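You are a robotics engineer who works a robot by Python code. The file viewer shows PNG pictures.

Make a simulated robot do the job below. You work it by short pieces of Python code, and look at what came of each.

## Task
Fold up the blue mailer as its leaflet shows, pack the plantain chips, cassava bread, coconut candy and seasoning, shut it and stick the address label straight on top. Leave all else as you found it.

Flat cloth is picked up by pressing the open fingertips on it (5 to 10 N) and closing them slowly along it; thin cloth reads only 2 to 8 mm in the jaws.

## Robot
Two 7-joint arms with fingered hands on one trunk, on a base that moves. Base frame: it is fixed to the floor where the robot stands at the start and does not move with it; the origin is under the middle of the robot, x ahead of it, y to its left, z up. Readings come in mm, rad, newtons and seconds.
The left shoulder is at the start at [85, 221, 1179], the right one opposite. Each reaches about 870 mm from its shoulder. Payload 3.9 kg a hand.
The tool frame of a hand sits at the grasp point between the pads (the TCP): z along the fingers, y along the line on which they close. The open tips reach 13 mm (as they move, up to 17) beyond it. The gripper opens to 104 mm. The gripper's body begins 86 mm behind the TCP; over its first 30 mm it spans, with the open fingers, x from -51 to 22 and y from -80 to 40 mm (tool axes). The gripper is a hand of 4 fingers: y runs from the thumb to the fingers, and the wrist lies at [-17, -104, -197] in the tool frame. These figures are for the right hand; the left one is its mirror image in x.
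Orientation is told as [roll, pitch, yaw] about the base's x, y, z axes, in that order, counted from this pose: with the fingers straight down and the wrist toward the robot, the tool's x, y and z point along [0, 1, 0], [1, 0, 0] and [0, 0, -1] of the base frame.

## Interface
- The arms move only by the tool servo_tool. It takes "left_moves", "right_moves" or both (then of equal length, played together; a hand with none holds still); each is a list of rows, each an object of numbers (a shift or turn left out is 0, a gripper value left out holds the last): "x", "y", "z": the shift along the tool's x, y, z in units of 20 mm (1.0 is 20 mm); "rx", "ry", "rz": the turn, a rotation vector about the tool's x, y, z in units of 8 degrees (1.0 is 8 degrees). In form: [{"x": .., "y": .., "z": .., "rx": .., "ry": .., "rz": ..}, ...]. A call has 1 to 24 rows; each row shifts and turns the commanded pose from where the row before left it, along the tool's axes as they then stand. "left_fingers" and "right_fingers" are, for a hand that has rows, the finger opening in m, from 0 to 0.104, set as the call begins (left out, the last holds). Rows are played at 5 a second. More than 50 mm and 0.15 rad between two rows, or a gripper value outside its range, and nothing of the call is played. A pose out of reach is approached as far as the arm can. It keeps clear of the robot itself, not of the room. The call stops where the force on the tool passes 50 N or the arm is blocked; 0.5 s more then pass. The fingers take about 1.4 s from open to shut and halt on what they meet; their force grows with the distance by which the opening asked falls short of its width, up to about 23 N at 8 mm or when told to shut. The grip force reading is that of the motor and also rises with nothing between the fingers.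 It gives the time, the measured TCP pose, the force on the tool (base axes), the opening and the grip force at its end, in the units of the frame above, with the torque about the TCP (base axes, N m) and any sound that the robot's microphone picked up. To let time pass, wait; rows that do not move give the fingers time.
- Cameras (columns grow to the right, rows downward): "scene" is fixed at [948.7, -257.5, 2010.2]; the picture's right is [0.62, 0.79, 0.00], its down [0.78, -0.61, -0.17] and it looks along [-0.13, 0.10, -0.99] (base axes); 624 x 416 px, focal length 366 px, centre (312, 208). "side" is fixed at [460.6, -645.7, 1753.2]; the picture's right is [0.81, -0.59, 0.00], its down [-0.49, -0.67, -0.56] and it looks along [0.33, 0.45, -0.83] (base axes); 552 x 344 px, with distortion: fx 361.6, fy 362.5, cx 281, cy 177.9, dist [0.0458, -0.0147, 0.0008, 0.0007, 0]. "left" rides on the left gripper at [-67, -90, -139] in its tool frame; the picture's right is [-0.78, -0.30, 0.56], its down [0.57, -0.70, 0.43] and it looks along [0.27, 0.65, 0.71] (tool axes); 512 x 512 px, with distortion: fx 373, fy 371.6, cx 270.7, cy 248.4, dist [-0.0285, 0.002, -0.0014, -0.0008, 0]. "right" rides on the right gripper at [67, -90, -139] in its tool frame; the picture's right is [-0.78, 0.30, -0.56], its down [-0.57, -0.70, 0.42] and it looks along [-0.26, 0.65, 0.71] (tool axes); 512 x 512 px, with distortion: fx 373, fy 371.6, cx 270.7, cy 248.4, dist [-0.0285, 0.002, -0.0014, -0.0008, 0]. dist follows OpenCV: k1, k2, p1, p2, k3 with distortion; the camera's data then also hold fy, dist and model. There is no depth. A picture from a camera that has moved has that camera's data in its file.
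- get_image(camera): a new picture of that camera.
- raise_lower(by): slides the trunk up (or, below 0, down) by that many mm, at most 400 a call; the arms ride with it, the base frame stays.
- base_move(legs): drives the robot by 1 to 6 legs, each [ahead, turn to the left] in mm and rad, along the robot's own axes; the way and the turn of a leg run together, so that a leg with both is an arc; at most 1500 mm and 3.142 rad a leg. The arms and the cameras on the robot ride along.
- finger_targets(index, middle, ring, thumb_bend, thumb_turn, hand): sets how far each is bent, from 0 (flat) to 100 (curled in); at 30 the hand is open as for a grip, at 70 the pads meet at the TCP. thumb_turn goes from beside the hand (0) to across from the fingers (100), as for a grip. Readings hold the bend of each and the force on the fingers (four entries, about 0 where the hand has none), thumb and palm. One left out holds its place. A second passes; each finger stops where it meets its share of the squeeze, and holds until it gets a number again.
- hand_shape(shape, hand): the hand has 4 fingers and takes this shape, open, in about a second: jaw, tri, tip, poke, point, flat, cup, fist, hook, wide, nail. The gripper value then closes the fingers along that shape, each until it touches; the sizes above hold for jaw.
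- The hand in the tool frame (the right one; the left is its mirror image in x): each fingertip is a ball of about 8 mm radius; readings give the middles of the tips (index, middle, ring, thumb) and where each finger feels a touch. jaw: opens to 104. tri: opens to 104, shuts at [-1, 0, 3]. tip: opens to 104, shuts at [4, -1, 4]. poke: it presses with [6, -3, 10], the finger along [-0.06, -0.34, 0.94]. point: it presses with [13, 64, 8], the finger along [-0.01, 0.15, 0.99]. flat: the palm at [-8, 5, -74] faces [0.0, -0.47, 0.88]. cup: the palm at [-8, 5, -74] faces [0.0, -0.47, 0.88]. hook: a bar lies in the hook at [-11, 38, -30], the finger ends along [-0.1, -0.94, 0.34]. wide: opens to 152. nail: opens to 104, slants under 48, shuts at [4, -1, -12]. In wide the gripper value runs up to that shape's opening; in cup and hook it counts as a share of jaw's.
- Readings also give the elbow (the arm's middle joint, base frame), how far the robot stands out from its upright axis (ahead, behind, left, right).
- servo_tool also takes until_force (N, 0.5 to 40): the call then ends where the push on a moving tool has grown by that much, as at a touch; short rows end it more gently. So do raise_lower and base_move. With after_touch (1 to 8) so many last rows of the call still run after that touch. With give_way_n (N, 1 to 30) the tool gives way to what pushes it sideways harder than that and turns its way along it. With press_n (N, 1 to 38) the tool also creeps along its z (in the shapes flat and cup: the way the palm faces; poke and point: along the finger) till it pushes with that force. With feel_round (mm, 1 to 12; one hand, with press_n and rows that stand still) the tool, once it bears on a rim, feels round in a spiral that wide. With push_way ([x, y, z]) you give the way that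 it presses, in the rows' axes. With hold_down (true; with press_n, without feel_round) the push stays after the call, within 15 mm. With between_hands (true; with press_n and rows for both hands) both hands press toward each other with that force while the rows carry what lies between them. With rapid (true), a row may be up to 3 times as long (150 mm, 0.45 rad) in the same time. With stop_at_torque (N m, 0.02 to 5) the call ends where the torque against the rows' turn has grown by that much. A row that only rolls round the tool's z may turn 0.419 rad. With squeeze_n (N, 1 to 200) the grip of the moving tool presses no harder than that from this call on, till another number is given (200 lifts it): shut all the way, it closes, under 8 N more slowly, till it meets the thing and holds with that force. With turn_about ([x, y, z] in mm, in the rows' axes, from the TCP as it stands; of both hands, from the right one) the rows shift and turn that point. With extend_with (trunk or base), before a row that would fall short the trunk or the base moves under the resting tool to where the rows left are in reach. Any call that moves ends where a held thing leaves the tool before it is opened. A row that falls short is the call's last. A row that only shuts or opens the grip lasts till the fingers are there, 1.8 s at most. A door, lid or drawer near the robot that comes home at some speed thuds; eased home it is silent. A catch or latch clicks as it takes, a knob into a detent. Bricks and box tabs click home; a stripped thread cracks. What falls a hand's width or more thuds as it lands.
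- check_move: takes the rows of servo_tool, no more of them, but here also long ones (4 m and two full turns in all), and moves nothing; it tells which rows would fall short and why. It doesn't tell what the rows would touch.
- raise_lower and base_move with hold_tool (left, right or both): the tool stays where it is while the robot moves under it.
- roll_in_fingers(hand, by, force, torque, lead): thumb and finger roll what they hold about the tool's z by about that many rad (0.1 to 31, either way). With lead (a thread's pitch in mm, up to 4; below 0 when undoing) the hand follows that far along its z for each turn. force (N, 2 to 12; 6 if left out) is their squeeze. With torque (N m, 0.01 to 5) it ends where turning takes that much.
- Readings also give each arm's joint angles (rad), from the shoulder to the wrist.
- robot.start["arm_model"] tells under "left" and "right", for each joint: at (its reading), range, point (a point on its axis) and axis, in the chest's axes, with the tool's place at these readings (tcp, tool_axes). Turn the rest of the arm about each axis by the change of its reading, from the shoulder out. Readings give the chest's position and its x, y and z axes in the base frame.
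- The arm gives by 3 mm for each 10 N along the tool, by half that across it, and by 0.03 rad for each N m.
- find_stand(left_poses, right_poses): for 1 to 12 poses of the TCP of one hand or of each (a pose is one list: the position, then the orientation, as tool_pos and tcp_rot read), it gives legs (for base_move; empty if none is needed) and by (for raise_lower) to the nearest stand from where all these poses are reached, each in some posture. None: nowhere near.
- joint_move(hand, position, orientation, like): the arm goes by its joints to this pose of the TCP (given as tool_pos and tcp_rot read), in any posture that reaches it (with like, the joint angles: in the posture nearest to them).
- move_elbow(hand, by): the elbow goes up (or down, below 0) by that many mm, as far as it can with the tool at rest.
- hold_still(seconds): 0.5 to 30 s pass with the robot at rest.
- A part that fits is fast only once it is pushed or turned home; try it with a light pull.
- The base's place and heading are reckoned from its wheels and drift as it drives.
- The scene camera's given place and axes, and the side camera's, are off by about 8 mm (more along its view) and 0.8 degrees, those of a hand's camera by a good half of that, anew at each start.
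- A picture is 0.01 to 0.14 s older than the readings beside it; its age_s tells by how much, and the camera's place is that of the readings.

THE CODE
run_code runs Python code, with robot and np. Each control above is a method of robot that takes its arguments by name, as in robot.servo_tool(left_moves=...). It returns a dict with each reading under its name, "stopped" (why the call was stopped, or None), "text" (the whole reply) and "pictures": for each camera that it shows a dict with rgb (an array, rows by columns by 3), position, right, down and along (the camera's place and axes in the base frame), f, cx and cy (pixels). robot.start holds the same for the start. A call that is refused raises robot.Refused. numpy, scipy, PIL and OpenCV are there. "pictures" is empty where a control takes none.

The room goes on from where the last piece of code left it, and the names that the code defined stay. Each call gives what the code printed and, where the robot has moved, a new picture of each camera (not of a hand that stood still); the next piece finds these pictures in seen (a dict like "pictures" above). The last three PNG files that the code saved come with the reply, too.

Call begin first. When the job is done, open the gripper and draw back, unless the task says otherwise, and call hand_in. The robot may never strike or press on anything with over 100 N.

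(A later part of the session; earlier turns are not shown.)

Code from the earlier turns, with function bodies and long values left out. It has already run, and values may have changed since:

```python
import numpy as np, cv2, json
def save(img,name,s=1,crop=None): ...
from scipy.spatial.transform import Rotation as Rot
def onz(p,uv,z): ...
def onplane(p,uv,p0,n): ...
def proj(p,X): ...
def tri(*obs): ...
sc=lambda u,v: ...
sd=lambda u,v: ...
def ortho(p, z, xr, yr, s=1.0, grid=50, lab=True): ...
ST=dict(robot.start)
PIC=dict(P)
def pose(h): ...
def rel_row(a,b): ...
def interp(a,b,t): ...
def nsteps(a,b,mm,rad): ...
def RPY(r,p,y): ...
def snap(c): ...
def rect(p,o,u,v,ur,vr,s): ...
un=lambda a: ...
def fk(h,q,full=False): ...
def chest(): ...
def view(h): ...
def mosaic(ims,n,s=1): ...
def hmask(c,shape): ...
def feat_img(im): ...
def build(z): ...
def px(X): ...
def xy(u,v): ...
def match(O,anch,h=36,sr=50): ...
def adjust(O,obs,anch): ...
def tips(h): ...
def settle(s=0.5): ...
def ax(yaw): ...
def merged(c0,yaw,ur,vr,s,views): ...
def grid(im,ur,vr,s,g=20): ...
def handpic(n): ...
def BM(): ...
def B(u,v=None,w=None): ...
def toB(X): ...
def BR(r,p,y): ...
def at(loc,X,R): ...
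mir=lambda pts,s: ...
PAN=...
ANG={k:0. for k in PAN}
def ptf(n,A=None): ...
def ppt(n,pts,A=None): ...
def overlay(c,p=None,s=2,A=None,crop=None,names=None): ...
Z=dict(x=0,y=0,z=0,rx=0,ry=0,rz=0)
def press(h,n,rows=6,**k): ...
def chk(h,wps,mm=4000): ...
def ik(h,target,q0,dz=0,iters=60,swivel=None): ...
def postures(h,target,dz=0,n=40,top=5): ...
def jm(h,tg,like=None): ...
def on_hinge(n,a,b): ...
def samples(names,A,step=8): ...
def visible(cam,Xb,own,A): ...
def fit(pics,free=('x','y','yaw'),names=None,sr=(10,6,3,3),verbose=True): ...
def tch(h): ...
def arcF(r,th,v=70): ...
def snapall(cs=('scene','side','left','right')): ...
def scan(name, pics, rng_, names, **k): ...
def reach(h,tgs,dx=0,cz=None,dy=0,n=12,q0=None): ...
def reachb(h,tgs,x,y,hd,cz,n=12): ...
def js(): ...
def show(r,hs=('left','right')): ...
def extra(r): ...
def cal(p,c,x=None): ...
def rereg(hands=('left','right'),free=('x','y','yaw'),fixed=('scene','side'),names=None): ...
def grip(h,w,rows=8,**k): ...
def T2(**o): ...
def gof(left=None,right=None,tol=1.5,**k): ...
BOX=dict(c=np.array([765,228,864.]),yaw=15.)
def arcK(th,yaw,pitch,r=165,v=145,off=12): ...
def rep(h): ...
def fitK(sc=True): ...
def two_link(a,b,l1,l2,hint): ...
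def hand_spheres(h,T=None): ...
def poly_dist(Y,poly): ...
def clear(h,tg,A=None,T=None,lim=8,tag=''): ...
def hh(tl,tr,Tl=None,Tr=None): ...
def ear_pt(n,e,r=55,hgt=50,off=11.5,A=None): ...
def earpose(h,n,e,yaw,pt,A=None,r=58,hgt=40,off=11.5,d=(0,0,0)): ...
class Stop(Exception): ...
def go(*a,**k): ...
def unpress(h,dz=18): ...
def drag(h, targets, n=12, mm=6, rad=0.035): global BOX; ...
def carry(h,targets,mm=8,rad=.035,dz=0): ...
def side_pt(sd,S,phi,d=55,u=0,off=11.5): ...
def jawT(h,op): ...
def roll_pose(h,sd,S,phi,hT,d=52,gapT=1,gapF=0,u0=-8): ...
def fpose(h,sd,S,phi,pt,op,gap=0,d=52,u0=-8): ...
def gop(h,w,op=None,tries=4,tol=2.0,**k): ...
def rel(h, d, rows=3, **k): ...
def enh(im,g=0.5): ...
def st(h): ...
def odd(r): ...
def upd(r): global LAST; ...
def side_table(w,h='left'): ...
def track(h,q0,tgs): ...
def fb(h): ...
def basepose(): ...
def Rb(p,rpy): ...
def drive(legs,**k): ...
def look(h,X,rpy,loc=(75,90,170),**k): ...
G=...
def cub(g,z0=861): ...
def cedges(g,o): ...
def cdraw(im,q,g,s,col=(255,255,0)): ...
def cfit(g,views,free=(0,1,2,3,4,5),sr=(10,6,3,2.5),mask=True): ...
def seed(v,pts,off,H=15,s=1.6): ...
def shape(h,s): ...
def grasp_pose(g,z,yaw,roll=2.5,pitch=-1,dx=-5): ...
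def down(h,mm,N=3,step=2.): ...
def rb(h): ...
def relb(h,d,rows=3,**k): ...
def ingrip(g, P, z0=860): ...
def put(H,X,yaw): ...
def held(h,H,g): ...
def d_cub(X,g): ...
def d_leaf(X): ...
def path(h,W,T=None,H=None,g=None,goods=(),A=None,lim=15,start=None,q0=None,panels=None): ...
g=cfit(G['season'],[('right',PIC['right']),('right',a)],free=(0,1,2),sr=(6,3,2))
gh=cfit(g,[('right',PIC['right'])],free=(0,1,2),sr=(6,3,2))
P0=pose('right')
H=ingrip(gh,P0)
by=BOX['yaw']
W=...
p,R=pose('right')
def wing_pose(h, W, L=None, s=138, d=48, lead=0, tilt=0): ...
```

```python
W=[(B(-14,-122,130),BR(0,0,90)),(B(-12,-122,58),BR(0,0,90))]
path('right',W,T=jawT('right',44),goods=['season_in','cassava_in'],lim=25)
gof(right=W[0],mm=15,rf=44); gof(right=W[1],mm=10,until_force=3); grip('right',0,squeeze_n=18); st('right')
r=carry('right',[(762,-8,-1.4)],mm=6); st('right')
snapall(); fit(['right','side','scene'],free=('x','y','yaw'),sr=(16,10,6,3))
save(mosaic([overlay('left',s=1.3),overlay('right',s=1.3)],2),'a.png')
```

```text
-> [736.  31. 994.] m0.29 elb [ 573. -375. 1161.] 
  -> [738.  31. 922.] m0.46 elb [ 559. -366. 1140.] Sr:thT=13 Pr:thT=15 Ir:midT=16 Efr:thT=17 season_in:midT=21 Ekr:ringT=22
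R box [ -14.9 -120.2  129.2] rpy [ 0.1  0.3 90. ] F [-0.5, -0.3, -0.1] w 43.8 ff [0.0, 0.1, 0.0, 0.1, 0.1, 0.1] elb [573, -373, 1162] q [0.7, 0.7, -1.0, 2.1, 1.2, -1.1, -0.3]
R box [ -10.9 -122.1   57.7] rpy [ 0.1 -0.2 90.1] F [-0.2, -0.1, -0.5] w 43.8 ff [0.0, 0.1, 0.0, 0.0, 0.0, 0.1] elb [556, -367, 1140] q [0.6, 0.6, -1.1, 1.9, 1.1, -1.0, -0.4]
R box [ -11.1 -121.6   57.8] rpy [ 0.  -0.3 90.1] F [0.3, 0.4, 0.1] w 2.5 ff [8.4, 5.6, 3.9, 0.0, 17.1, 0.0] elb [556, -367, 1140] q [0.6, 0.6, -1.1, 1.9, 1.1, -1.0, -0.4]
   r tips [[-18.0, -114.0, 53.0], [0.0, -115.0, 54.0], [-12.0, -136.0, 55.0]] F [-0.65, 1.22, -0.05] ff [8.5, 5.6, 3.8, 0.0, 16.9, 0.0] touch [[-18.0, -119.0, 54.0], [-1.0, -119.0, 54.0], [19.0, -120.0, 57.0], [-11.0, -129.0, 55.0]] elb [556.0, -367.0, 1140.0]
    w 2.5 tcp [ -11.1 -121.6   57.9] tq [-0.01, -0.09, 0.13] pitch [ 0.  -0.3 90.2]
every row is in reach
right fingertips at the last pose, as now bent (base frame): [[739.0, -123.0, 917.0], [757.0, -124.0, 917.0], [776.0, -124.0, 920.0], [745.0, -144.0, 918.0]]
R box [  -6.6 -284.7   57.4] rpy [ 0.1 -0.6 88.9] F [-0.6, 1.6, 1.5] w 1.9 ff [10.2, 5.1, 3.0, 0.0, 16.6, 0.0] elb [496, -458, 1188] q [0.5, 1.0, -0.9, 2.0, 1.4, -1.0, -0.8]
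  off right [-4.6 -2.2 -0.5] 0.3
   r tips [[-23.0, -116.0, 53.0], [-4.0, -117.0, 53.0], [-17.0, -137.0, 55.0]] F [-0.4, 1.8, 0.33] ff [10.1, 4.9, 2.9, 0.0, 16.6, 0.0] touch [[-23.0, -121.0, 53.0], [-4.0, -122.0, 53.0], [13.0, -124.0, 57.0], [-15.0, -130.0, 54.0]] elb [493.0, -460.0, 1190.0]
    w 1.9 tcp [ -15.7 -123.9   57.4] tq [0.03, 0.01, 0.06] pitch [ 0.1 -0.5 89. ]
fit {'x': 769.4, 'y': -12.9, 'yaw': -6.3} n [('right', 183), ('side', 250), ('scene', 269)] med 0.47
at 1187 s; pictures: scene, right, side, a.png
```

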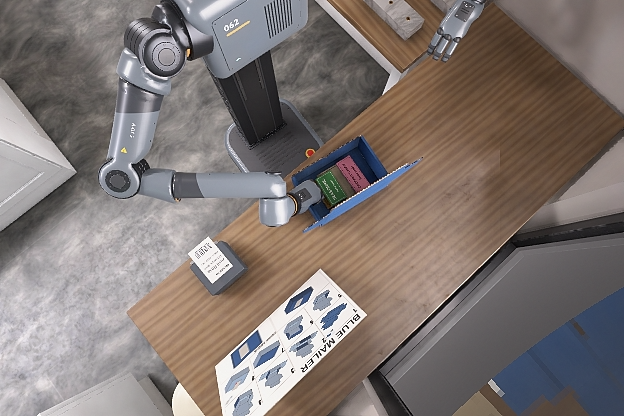

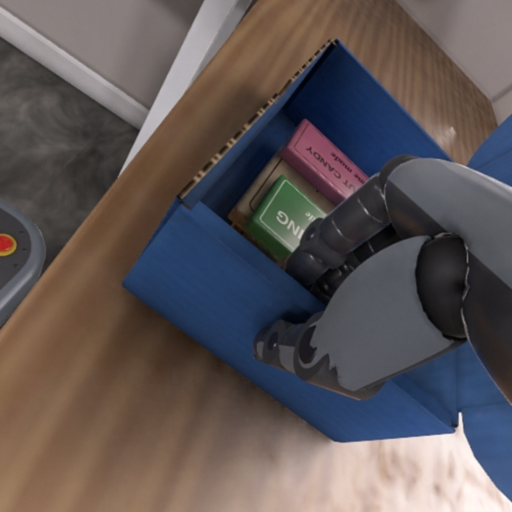

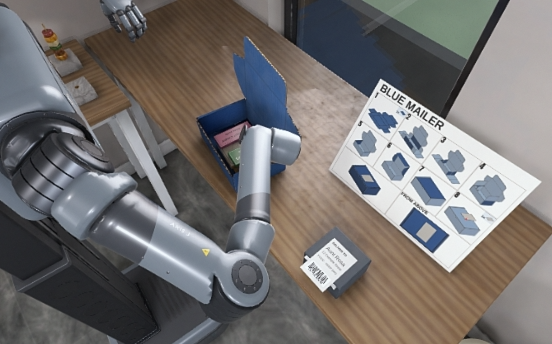

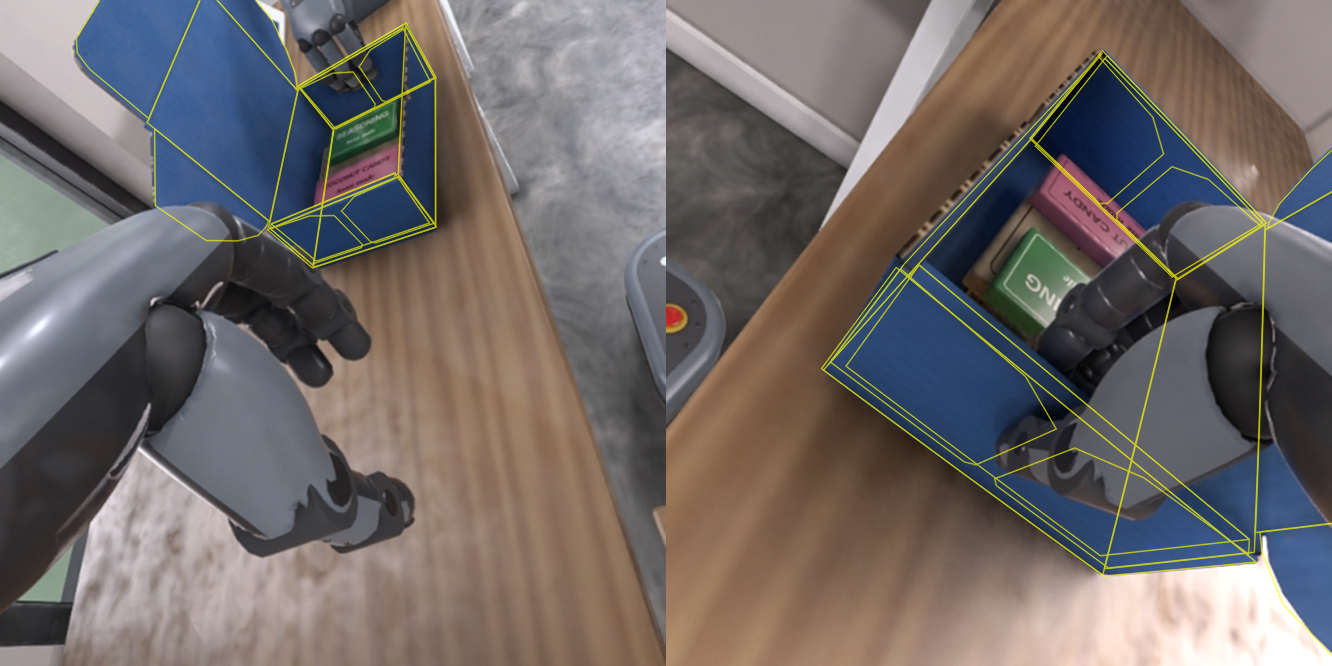

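```python
r=carry('right',[(760,-10,0.5)],mm=4,rad=.02); st('right')
grip('right',46); p,R=pose('right'); gof(right=(p+[-5,0,80],R),mm=12); go(right=(B(-40,-180,190),BR(0,0,90)),mm=20,verbose=False)
go(left=(B(-40,200,190),BR(0,0,-85)),mm=25,verbose=False); settle()
snapall(); fit(['left','right','side','scene'],free=('x','y','yaw','L','Wl','Wr','T'),sr=(16,10,6,3))
def wing_pose(h,W,L=None,s=112,d=50,lead=0,tilt=19,out=0,n=1.5):
    sg=-1 if h=='right' else 1; nm='W'+h[0]; A={**ANG,nm:W}
    if L is not None: A['L']=L
    X=ppt(nm,[[165+s,sg*(115+d),-n]],A)[0]
    Lr=Rot.from_euler('y',-(A['L']),degrees=True).as_matrix()
    R=BM()@Lr@Rot.from_euler('z',-sg*(180-W-lead),degrees=True).as_matrix()@RPY(sg*tilt,0,0)
    return B(X)-out*R[:,2],R
for h in('right','left'):
    w=wing_pose(h,0); print(h,toB(w[0]),(BM().T@w[1]).T.round(2).tolist())
for lead in(0,15,30):
    for op in (50,): clear('right',wing_pose('right',0,lead=lead),T=jawT('right',op),lim=20,tag='lead %d'%lead)
for W,L in((30,0),(60,0),(95,0),(95,30),(93,55)):
    for op in (3,30): clear('right',wing_pose('right',W,L),A={'Wr':W,'Wl':W,'L':L},T=jawT('right',op),lim=20,tag='W%d L%d op%d'%(W,L,op))
print(hh(wing_pose('left',95,0),wing_pose('right',95,0)))
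print(ST['chest position'])
```

```text
every row is in reach
right fingertips at the last pose, as now bent (base frame): [[742.0, -124.0, 917.0], [760.0, -123.0, 917.0], [779.0, -123.0, 921.0], [750.0, -144.0, 917.0]]
R box [  -8.8 -119.    57.3] rpy [ -0.1  -0.2 101.6] F [-0.8, -2.7, 1.7] w 1.3 ff [11.4, 3.9, 1.3, 0.0, 18.3, 0.0] elb [510, -451, 1190] q [0.5, 1.0, -0.9, 2.0, 1.5, -1.0, -0.9]
   r tips [[-21.0, -111.0, 53.0], [-3.0, -113.0, 53.0], [-14.0, -133.0, 55.0]] F [-1.11, -1.72, 1.93] ff [11.3, 4.1, 0.9, 0.0, 18.0, 0.0] touch [[-22.0, -117.0, 53.0], [-4.0, -120.0, 53.0], [16.0, -121.0, 58.0], [-13.0, -126.0, 55.0]] elb [508.0, -452.0, 1188.0]
    w 3.7 tcp [ -13.2 -120.    56.9] tq [0.03, 0.03, -0.09] pitch [-0.1 -0.1 95.3]
R box [ -11.6 -119.6   56.3] rpy [ 0.1 -0.3 94.8] F [-0.5, 0.1, 0.1] w 44.7 ff [0.0, 0.1, 0.0, 0.0, 0.0, 0.0] elb [508, -451, 1190] q [0.5, 1.0, -0.9, 2.0, 1.5, -1.0, -0.9]
R box [ -16.5 -120.   135.7] rpy [-0.1 -0.2 94.8] F [0.0, -0.3, 0.2] w 44.7 ff [0.0, 0.0, 0.0, 0.0, 0.0, 0.0] elb [509, -471, 1222] q [0.6, 1.1, -0.8, 2.1, 1.6, -1.1, -0.8]
fit {'x': 771.5, 'y': -9.8, 'yaw': -5.1, 'L': -3.0, 'Wl': 0.3, 'Wr': -0.4, 'T': 1.8} n [('left', 267), ('right', 222), ('side', 210), ('scene', 261)] med 0.57
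right [  89.8 -165.   194.3] [[-0.02, -0.95, -0.33], [-1.0, 0.0, 0.05], [-0.05, 0.33, -0.94]]
left [ 89.8 165.  194.3] [[0.02, -0.95, 0.33], [-1.0, -0.0, 0.05], [-0.05, -0.33, -0.94]]
lead 0 
lead 15 Wr:ringT=14 L:ringT=16 Wr:ring2=17 Wr:midT=19
lead 30 Wr:ringT=3 L:ringT=4 Wr:ring2=7 L:ring2=8 Wr:midT=13 Wr:th2=17 Wr:thT=18 T:ring2=19 Wr:mid2=19
W30 L0 op3 Wr:idxT=-1 Wr:midT=-1 Wr:ringT=-1 Wr:thT=-1 Wr:th2=3 Wr:idx2=4 Wr:ring2=4 Wr:mid2=6 L:ringT=11
W30 L0 op30 Wr:idxT=13 Wr:midT=13 Wr:ringT=13 Wr:thT=13 Wr:th2=16 Wr:idx2=17 Wr:ring2=17 Wr:mid2=18 L:ringT=19
W60 L0 op3 Wr:idxT=-1 Wr:midT=-1 Wr:ringT=-1 Wr:thT=-1 Wr:th2=3 Wr:idx2=4 Wr:ring2=4 Wr:mid2=6 L:ringT=11
W60 L0 op30 Wr:idxT=13 Wr:midT=13 Wr:ringT=13 Wr:thT=13 Wr:th2=16 Wr:idx2=17 Wr:ring2=17 L:ringT=18 Wr:mid2=18
W95 L0 op3 Wr:idxT=-1 Wr:midT=-1 Wr:ringT=-1 Wr:thT=-1 Wr:th2=3 Wr:idx2=4 Wr:ring2=4 Wr:mid2=6 L:ringT=9
W95 L0 op30 L:ringT=7 L:ring2=10 Wr:idxT=13 Wr:midT=13 Wr:ringT=13 Wr:thT=13 T:ring2=15 L:ring1=16 T:ring1=16
W95 L30 op3 Wr:idxT=-1 Wr:midT=-1 Wr:ringT=-1 Wr:thT=-1 Wr:th2=3 Wr:idx2=4 Wr:ring2=4 Wr:mid2=6 L:ringT=9
W95 L30 op30 L:ringT=7 L:ring2=10 Wr:idxT=13 Wr:midT=13 Wr:ringT=13 Wr:thT=13 T:ring2=15 L:ring1=16 T:ring1=16
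W93 L55 op3 Wr:idxT=-1 Wr:midT=-1 Wr:ringT=-1 Wr:thT=-1 Wr:th2=3 Wr:idx2=4 Wr:ring2=4 Wr:mid2=6 Ir:idxT=9
W93 L55 op30 L:ringT=8 L:ring2=11 Pr:thT=12 Sr:thT=13 Wr:idxT=13 Wr:midT=13 Wr:ringT=13 Wr:thT=13 F:idx1=14
(100, 'mid1', 'mid1')
[308.0, -8.2, 1327.2]
at 1200 s; pictures: scene, right, left, side
```

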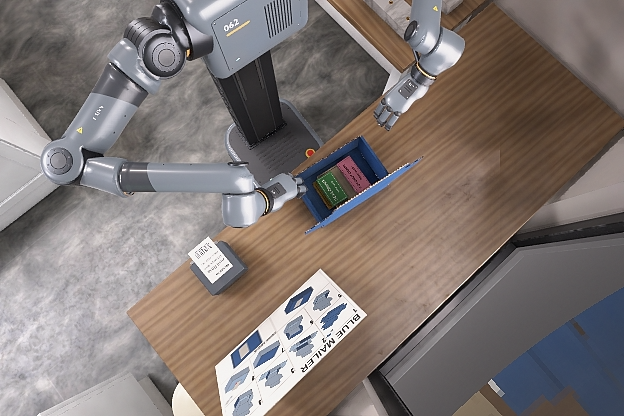

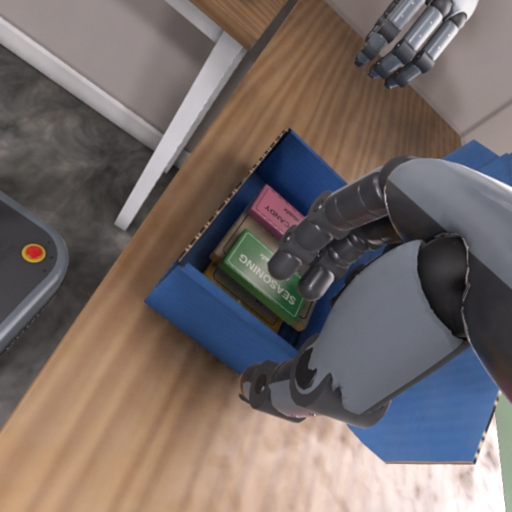

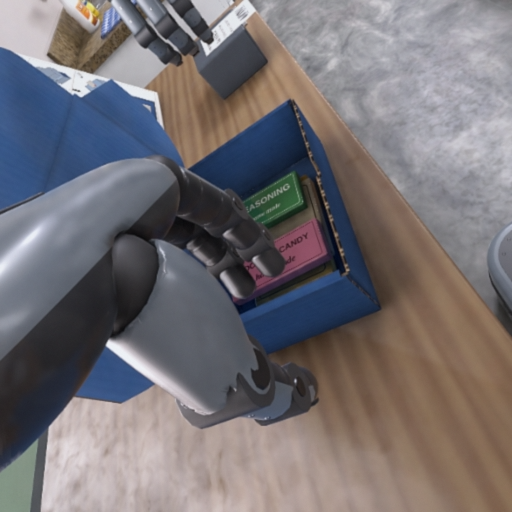

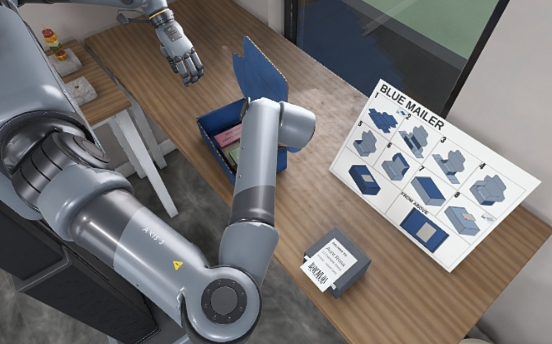

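```python
def plan(h):
    return [wing_pose(h,0,lead=45,out=70),wing_pose(h,0,lead=18,out=60),wing_pose(h,0,lead=18),wing_pose(h,30,lead=10),wing_pose(h,60,lead=5),wing_pose(h,93,0),wing_pose(h,93,25),wing_pose(h,93,55),wing_pose(h,93,55,out=70)]
c0=list(ST['chest position'])
for dx,cz in [(0,1327),(0,1400),(50,1327),(50,1400)]:
    print('dx',dx,'cz',cz); ST['chest position']=[c0[0]+dx,c0[1],cz]
    for h in('right','left'):
        q=np.array(ST[h+'_joint angles']); cur=pose(h); out=[]
        for w in plan(h):
            k=nsteps(cur,w,20,.1)
            for j in range(k): q,e,el,m=ik(h,interp(cur,w,(j+1)/k),q)
            out.append('%.2f%s'%(m,'!' if e>.01 else '')); cur=w
        print('  ',h,out,q.round(1),el.round())
ST['chest position']=c0
for h in('right','left'): chk(h,plan(h))
```

```text
dx 0 cz 1327
   right ['0.42', '0.08', '0.15', '0.46', '0.46', '0.19', '0.04', '0.41', '0.27'] [-0.9  0.4 -0.6  2.2 -0.8  0.1 -0.7] [ 148. -306. 1147.]
   left ['0.21', '0.00', '0.08', '0.38', '0.61', '0.27', '0.07', '0.38', '0.22'] [-0.8  0.7 -0.6  2.3 -0.3  0.1 -0.9] [ 208.  384. 1162.]
dx 0 cz 1400
   right ['0.51', '0.17', '0.24', '0.54', '0.55', '0.30', '0.23', '0.56', '0.32'] [-0.8  0.3 -0.6  2.  -0.6  0.3 -0.9] [ 159. -280. 1200.]
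   left ['0.30', '0.01', '0.09', '0.34', '0.67', '0.39', '0.22', '0.54', '0.38'] [-0.6  0.7 -0.7  2.1  0.1  0.2 -1.4] [ 230.  383. 1215.]
dx 50 cz 1327
   right ['0.49', '0.15', '0.22', '0.52', '0.27', '0.02', '0.00!', '0.07', '0.00!'] [-1.2  0.3 -0.4  2.5  1.6 -0.4 -3. ] [ 151. -248. 1197.]
   left ['0.27', '0.00', '0.08', '0.36', '0.41', '0.11', '0.00!', '0.05', '0.00!'] [-1.2 -0.4 -0.1  2.5  1.3 -1.3 -3. ] [ 223.   68. 1172.]
dx 50 cz 1400
   right ['0.58', '0.24', '0.30', '0.61', '0.36', '0.14', '0.14', '0.39', '0.15'] [-1.   0.3 -0.6  2.  -0.7  0.4 -1. ] [ 174. -259. 1235.]
   left ['0.36', '0.06', '0.13', '0.39', '0.49', '0.22', '0.12', '0.48', '0.35'] [-0.8  0.7 -0.7  2.2  0.   0.3 -1.4] [ 245.  377. 1241.]
every row is in reach
right fingertips at the last pose, as now bent (base frame): [[662.0, -84.0, 979.0], [668.0, -84.0, 999.0], [670.0, -85.0, 1021.0], [656.0, -146.0, 987.0]]
every row is in reach
left fingertips at the last pose, as now bent (base frame): [[675.0, 80.0, 981.0], [681.0, 81.0, 1001.0], [683.0, 82.0, 1022.0], [681.0, 148.0, 988.0]]
at 1200 s; pictures: scene, side
```

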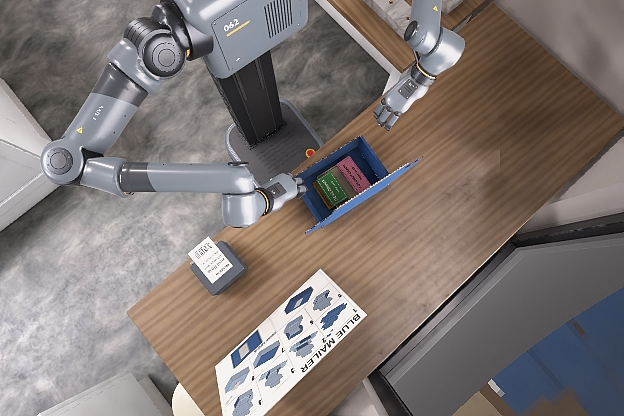

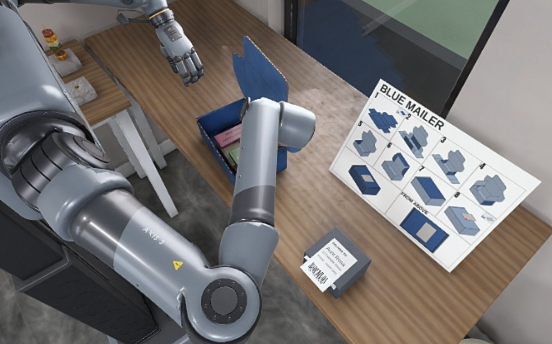

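```python
upd(robot.raise_lower(by=80)); settle(); print(ST['chest position'])
WW={h:[wing_pose(h,30,lead=25,out=80),wing_pose(h,0,lead=22,out=62)] for h in('left','right')}
for h in WW: path(h,WW[h],T=jawT(h,56),lim=30)
gof(left=WW['left'],right=WW['right'],mm=20,rad=.1,lf=56,rf=56)
snapall(); fit(['left','right','side','scene'],free=('x','y','yaw','L','Wl','Wr','T'),sr=(8,5,3))
save(mosaic([overlay('left',s=1.3),overlay('right',s=1.3)],2),'a.png')
for h in WW: path(h,[wing_pose(h,0,lead=20)],lim=20)
```

```text
[307.9, -7.7, 1402.4]
  -> [ 834.  159. 1136.] m0.21 elb [ 559.  423. 1290.] 
  -> [ 873.  166. 1117.] m0.05 elb [ 632.  349. 1305.] 
  -> [ 803. -187. 1136.] m0.27 elb [ 516. -475. 1319.] 
  -> [ 840. -200. 1117.] m0.22 elb [ 591. -414. 1310.] 
L box [ 84.6 182.6 251.4] rpy [  17.9   -3.  -157.9] F [-0.1, 0.1, -0.2] w 55.0 ff [0.1, 0.0, 0.0, 0.1, 0.0, 0.0] elb [637, 355, 1335] q [1.0, 0.8, -0.8, 1.2, 2.0, -1.9, -2.3]
R box [  85.1 -183.5  253.6] rpy [-17.6  -2.7 158. ] F [-0.1, -0.6, -0.4] w 55.0 ff [0.1, 0.0, 0.0, 0.2, 0.0, 0.0] elb [592, -412, 1309] q [0.9, 0.9, -0.7, 1.5, 1.9, -1.8, -2.1]
fit {'x': 771.9, 'y': -11.6, 'yaw': -5.2, 'L': -3.3, 'Wl': -0.6, 'Wr': -0.9, 'T': 3.4} n [('left', 191), ('right', 215), ('side', 203), ('scene', 287)] med 0.52
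  -> [ 877.  144. 1058.] m0.16 elb [ 648.  325. 1312.] Wl:ringT=11 L:ringT=13
  -> [ 847. -184. 1058.] m0.22 elb [ 601. -385. 1291.] Wr:ringT=12 L:ringT=13
at 1208 s; pictures: scene, right, left, side, a.png
```

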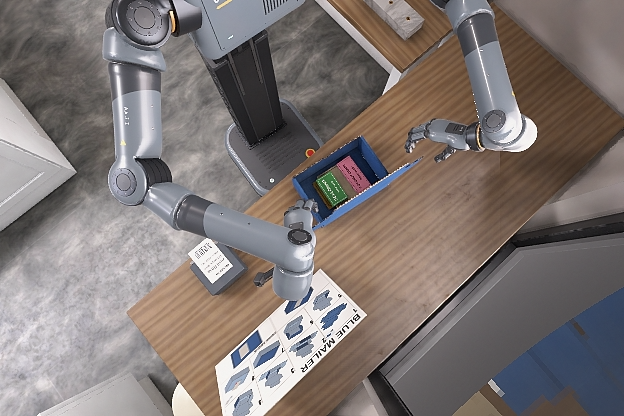

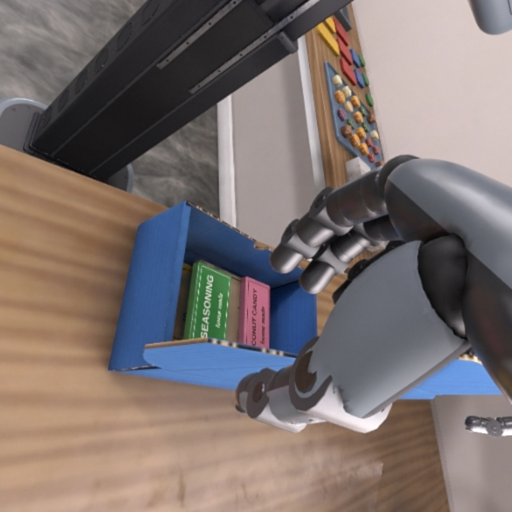

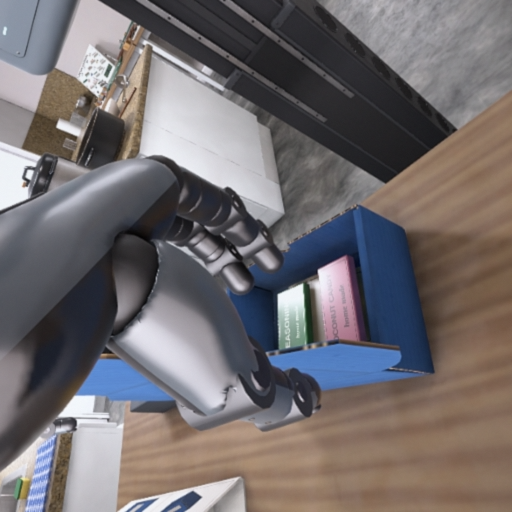

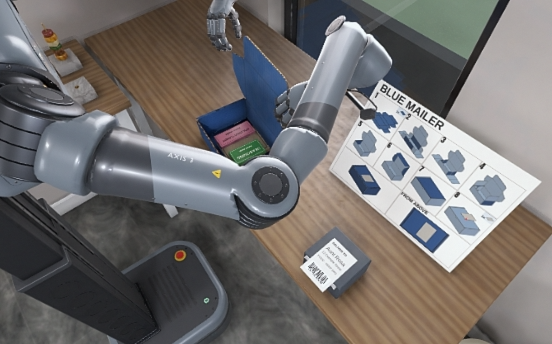

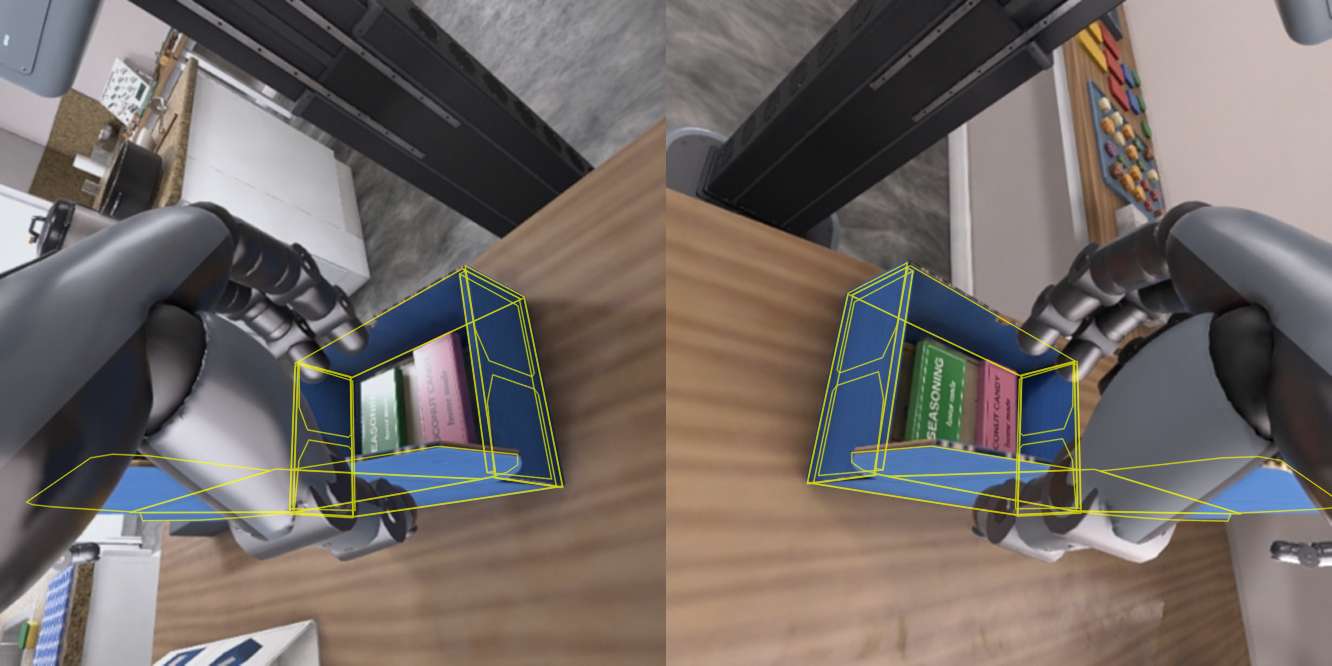

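```python
def both(f,*a,**k): return dict(left=f('left',*a,**k),right=f('right',*a,**k))
def grip2(w,rows=10,**k):
    r=upd(robot.servo_tool(left_moves=[Z]*rows,right_moves=[Z]*rows,left_fingers=w/1000,right_fingers=w/1000,**k)); extra(r)
    if r.get('stopped'): print('STOP',r['stopped'])
    return r
def st2():
    settle()
    for h in('left','right'): print('  ',h[0],'tcp',toB(pose(h)[0]).round(1),'Fbox',fb(h),'tq',(BM().T@np.array(ST[h+'_wrist_torque'])).round(2),'w',ST[h+'_gripper_width'],'ff',ST[h+'_finger forces'],'q',np.round(ST[h+'_joint angles'],1).tolist())
def view(free=('x','y','yaw','L','Wl','Wr'),sr=(10,6,3),names=None):
    snapall(); fit(['left','right','side','scene'],free=free,sr=sr,names=names)
    save(mosaic([overlay('left',s=1.3),overlay('right',s=1.3)],2),'a.png')
gof(**both(wing_pose,4,lead=16),mm=10,until_force=3); st2()
grip2(0,rows=12,squeeze_n=200); st2()
ANG.update(Wl=10,Wr=10); view()
```

```text
L box [ 86.8 164.2 194.6] rpy [  17.5   -2.8 -160.3] F [-0.8, -0.3, 0.2] w 55.0 ff [0.1, 0.0, 0.1, 0.0, 0.0, 0.0] elb [646, 326, 1309] q [1.0, 0.7, -0.9, 1.1, 1.9, -1.8, -2.4]
R box [  87.8 -165.2  194.7] rpy [-18.   -3.2 160.1] F [-0.4, -0.5, 0.8] w 55.0 ff [0.0, 0.0, 0.2, 0.0, 0.1, 0.1] elb [596, -388, 1289] q [0.8, 0.8, -0.8, 1.3, 1.8, -1.8, -2.2]
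   l tcp [ 87.  164.3 194.6] Fbox [ 0.6 -0.2 -0.2] tq [-0.  0. -0.] w 55.0 ff [0.0, 0.1, 0.0, 0.0, 0.0, 0.0] q [1.0, 0.7, -0.9, 1.1, 1.9, -1.8, -2.4]
   r tcp [  88.1 -165.   194.6] Fbox [-0.4 -0.2  0. ] tq [-0.  0. -0.] w 55.0 ff [0.1, 0.1, 0.1, 0.1, 0.0, 0.0] q [0.8, 0.8, -0.8, 1.3, 1.8, -1.8, -2.2]
   l tcp [ 86.7 164.1 194.4] Fbox [-0.6 -0.9  0. ] tq [ 0.   0.  -0.1] w 0.1 ff [13.3, 4.6, 1.8, 0.1, 19.2, 0.0] q [1.0, 0.7, -0.9, 1.1, 1.9, -1.8, -2.4]
   r tcp [  87.9 -165.   194.4] Fbox [-0.2  0.   0.1] tq [-0.   0.1  0.1] w 0.0 ff [11.7, 4.9, 2.9, 0.1, 19.3, 0.0] q [0.8, 0.8, -0.8, 1.3, 1.8, -1.8, -2.2]
fit {'x': 775.2, 'y': -11.0, 'yaw': -5.1, 'L': -5.2, 'Wl': 6.6, 'Wr': 3.2} n [('left', 185), ('right', 182), ('side', 197), ('scene', 231)] med 0.53
at 1218 s; pictures: scene, right, left, side, a.png
```

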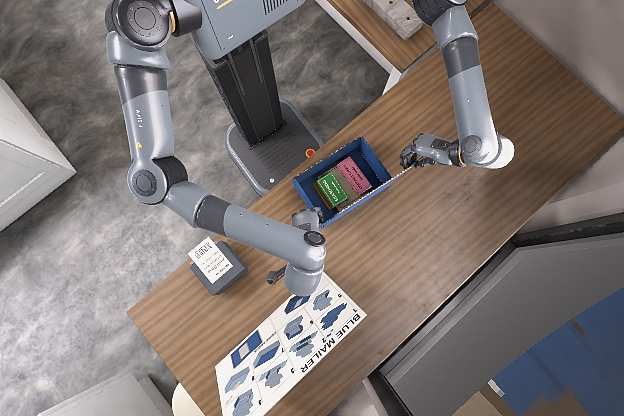

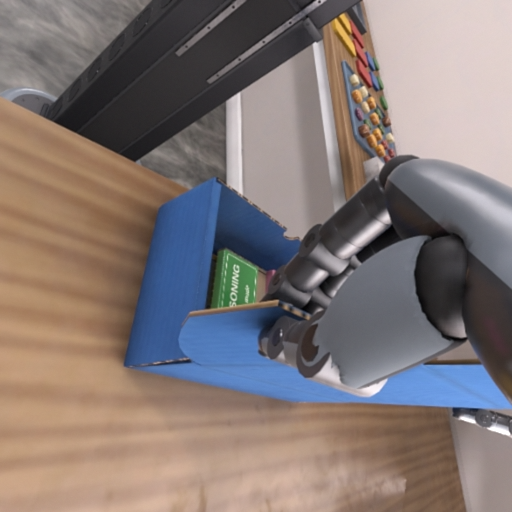

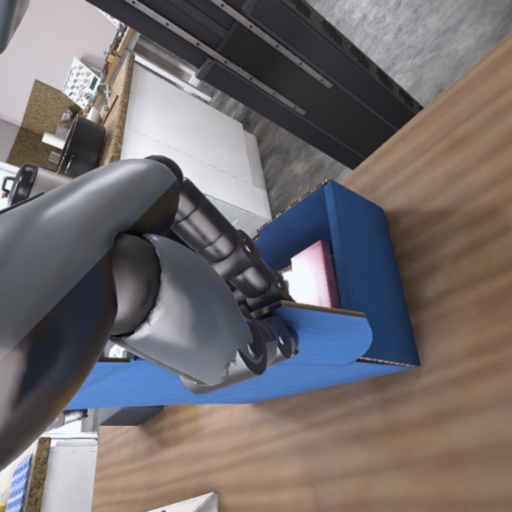

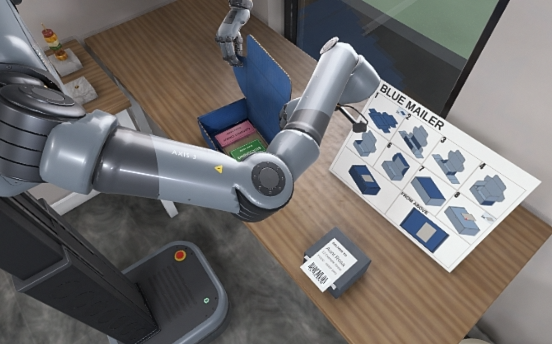

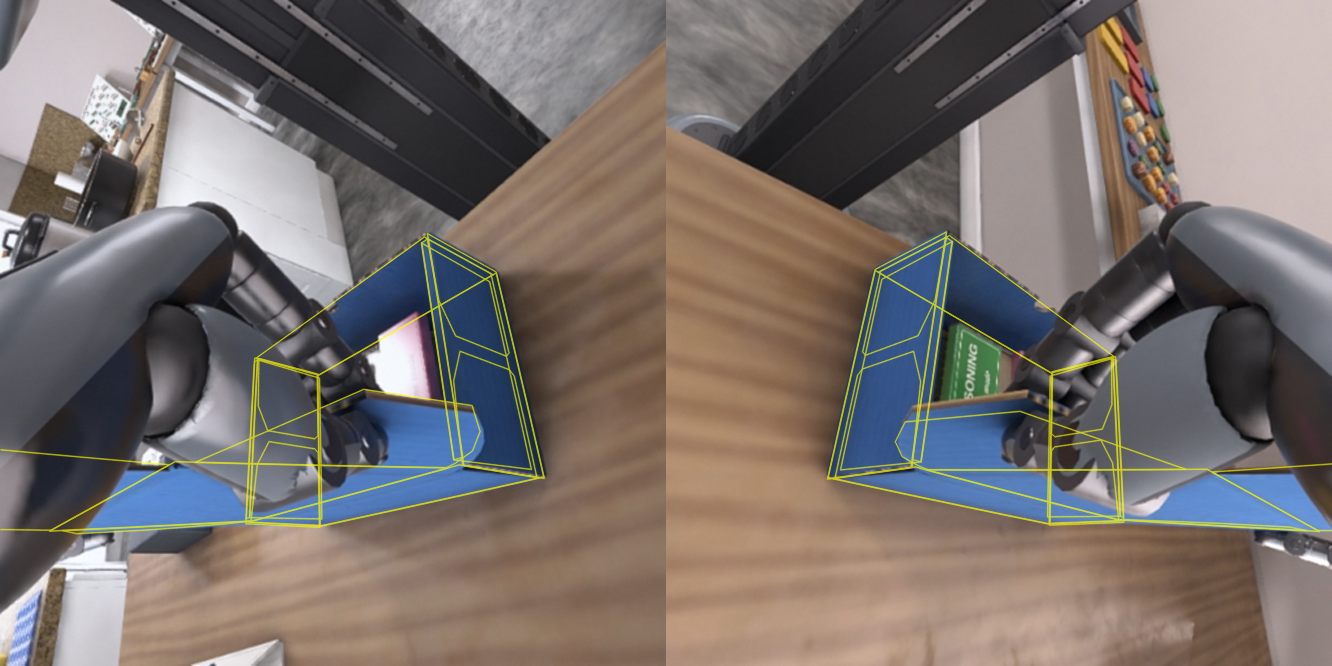

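```python
BOX['c'][0]=773.5; ANG['L']=-4
def arc(Ws,leads,Ls=None,**k):
    Ls=Ls if Ls is not None else [ANG['L']]*len(Ws)
    return {h:[wing_pose(h,W,L,lead=ld,**k) for W,ld,L in zip(Ws,leads,Ls)] for h in('left','right')}
r=go(**arc([8,15,22,29,36],[20,22,22,22,20],n=-.5),mm=4,rad=.06,soft=True); st2()
ANG.update(Wl=35,Wr=35); view(sr=(14,8,4,3))
```

```text
L box [ 59.3 154.  196. ] rpy [  15.8   -2.6 -124.6] F [-1.7, -5.4, -1.2] w 0.1 ff [11.5, 6.5, 6.4, 0.0, 21.3, 0.0] elb [579, 409, 1302] q [0.7, 1.0, -0.8, 1.6, 1.9, -1.4, -1.7]
R box [  57.6 -152.6  196.1] rpy [-16.3  -2.5 124.6] F [1.8, 5.2, 0.5] w 0.0 ff [9.5, 6.3, 6.8, 0.1, 19.6, 0.1] elb [528, -450, 1280] q [0.6, 1.0, -0.7, 1.8, 1.8, -1.3, -1.6]
  off right [-2.7  2.8 -0.2] 0.9
   l tcp [ 59.7 154.  195.9] Fbox [ 0.3 -5.7 -1.2] tq [ 0.  -0.1 -0.3] w 0.1 ff [11.5, 6.5, 6.3, 0.0, 21.2, 0.1] q [0.7, 1.0, -0.8, 1.6, 1.9, -1.4, -1.7]
   r tcp [  57.9 -152.6  196.2] Fbox [0.8 5.8 1.1] tq [-0.1 -0.1  0.3] w 0.0 ff [9.8, 6.6, 6.9, 0.0, 19.6, 0.1] q [0.6, 1.0, -0.7, 1.8, 1.8, -1.3, -1.6]
fit {'x': 772.1, 'y': -7.7, 'yaw': -5.4, 'L': -5.3, 'Wl': 33.9, 'Wr': 35.0} n [('left', 213), ('right', 197), ('side', 279), ('scene', 270)] med 0.53
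at 1222 s; pictures: scene, right, left, side, a.png
```

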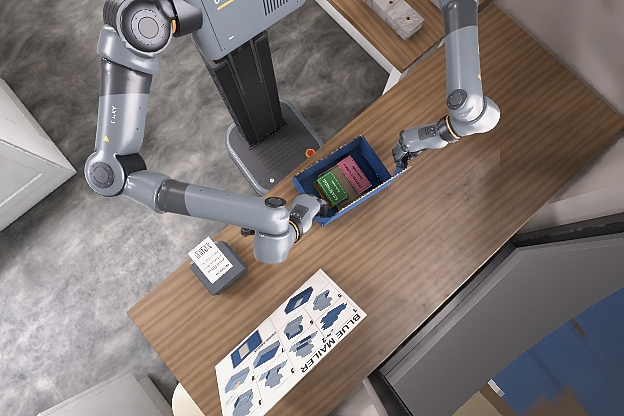

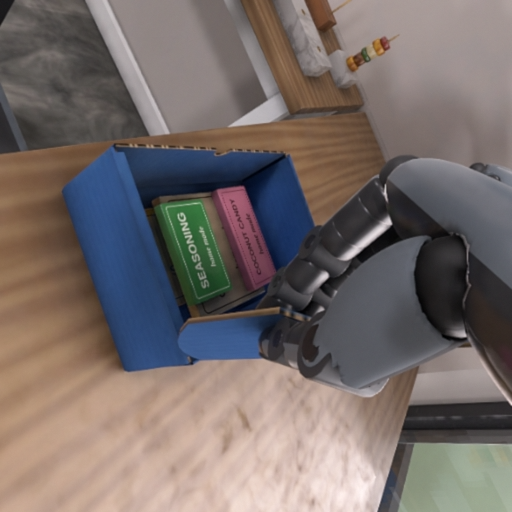

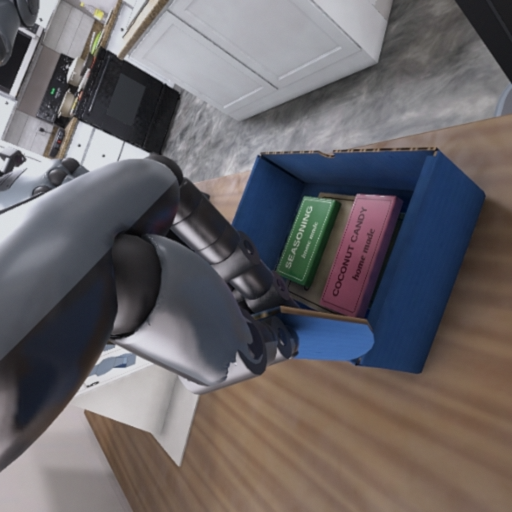

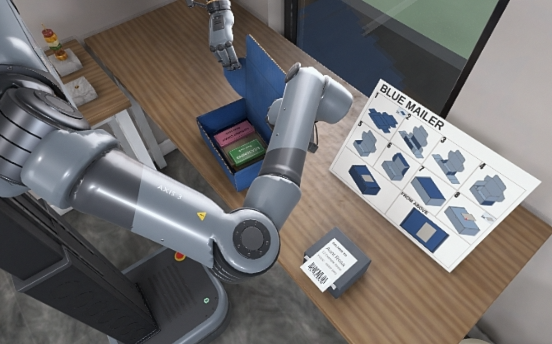

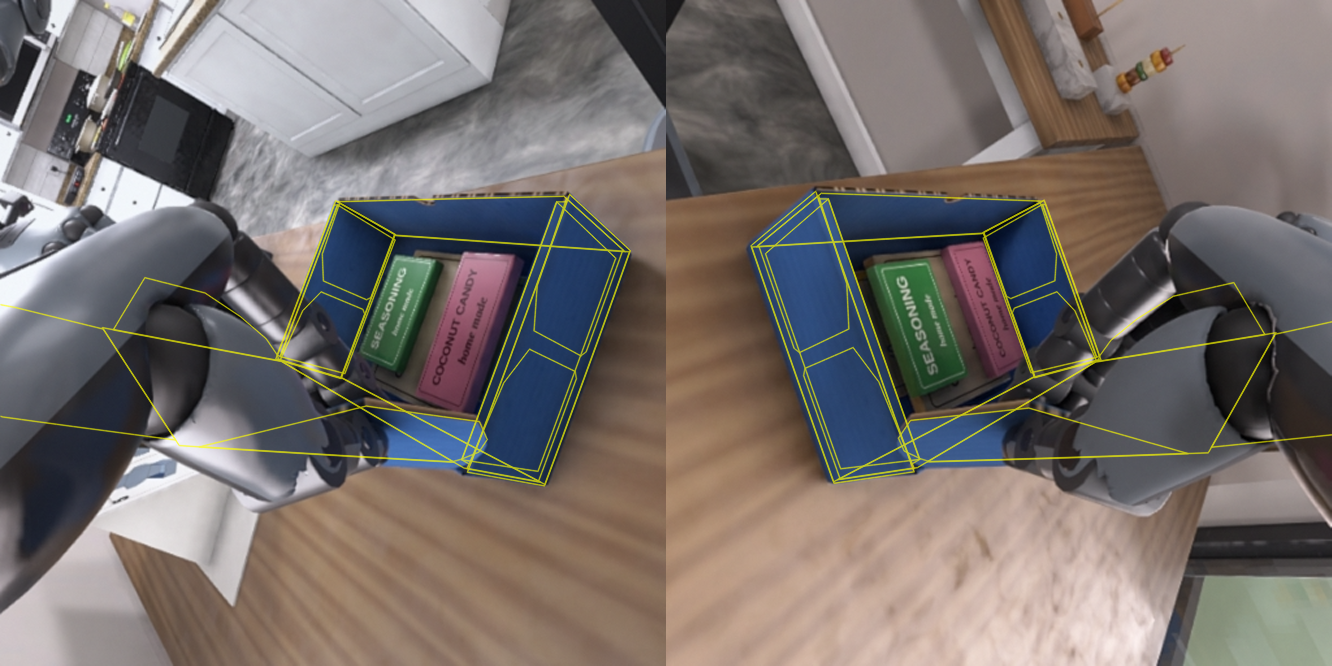

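```python
BOX['c'][1]=-9.5; ANG['L']=-4
r=go(**arc([42,50,58,66],[15,11,8,7],n=0),mm=4,rad=.06,soft=True); st2()
if not r.get('stopped'):
    r=go(**arc([74,82,88,93],[6,5,4,4],n=0),mm=4,rad=.06,soft=True); st2()
ANG.update(Wl=92,Wr=92); view(sr=(14,8,4,3))
```

```text
L box [ 46.8 137.  197.3] rpy [  15.    -0.7 -106.3] F [-0.7, -2.0, -2.1] w 0.1 ff [13.5, 5.1, 3.9, 0.0, 21.1, 0.1] elb [553, 435, 1305] q [0.6, 1.1, -0.8, 1.9, 1.7, -1.1, -1.3]
R box [  45.5 -136.3  196.9] rpy [-14.8  -1.  106.1] F [-0.4, 1.0, 0.8] w 0.5 ff [11.3, 4.8, 4.6, 0.1, 19.5, 0.0] elb [504, -467, 1284] q [0.5, 1.0, -0.7, 2.0, 1.5, -1.0, -1.1]
  off left [ 2.2  1.4 -0.1] 0.9
   l tcp [ 46.9 137.2 197.3] Fbox [-0.3 -1.7 -2.2] tq [ 0.1  0.1 -0.2] w 0.1 ff [13.4, 5.2, 3.5, 0.1, 20.8, 0.1] q [0.6, 1.1, -0.8, 1.9, 1.7, -1.1, -1.3]
   r tcp [  45.5 -136.4  196.9] Fbox [-0.6  1.2  1. ] tq [-0.1  0.   0.2] w 0.5 ff [11.5, 4.7, 4.5, 0.0, 19.4, 0.1] q [0.5, 1.0, -0.7, 2.0, 1.5, -1.0, -1.1]
L box [ 40.9 112.1 198. ] rpy [ 15.4   0.4 -82.9] F [0.2, 1.0, 0.1] w 0.1 ff [13.6, 4.0, 0.9, 0.1, 19.8, 0.0] elb [534, 447, 1302] q [0.6, 1.1, -0.9, 2.1, 1.3, -0.8, -0.7]
R box [  40.  -113.2  197.6] rpy [-14.9   0.5  82.9] F [-0.7, -0.2, -0.1] w 0.2 ff [12.1, 3.9, 2.5, 0.0, 19.2, 0.0] elb [487, -458, 1260] q [0.4, 1.0, -0.8, 2.2, 1.0, -0.9, -0.5]
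   l tcp [ 41.  112.  198.1] Fbox [-0.5  1.2 -0.3] tq [ 0.   0.  -0.1] w 0.1 ff [13.7, 4.1, 0.8, 0.1, 19.6, 0.0] q [0.6, 1.1, -0.9, 2.1, 1.3, -0.8, -0.7]
   r tcp [  40.  -113.2  197.6] Fbox [-0.4 -0.4  0.3] tq [-0.   0.1  0.1] w 0.2 ff [12.3, 4.2, 2.4, 0.0, 19.1, 0.0] q [0.4, 1.0, -0.8, 2.2, 1.0, -0.9, -0.5]
fit {'x': 771.2, 'y': -8.4, 'yaw': -5.1, 'L': -5.1, 'Wl': 87.9, 'Wr': 89.5} n [('left', 342), ('right', 328), ('side', 229), ('scene', 288)] med 0.58
at 1228 s; pictures: scene, right, left, side, a.png
```

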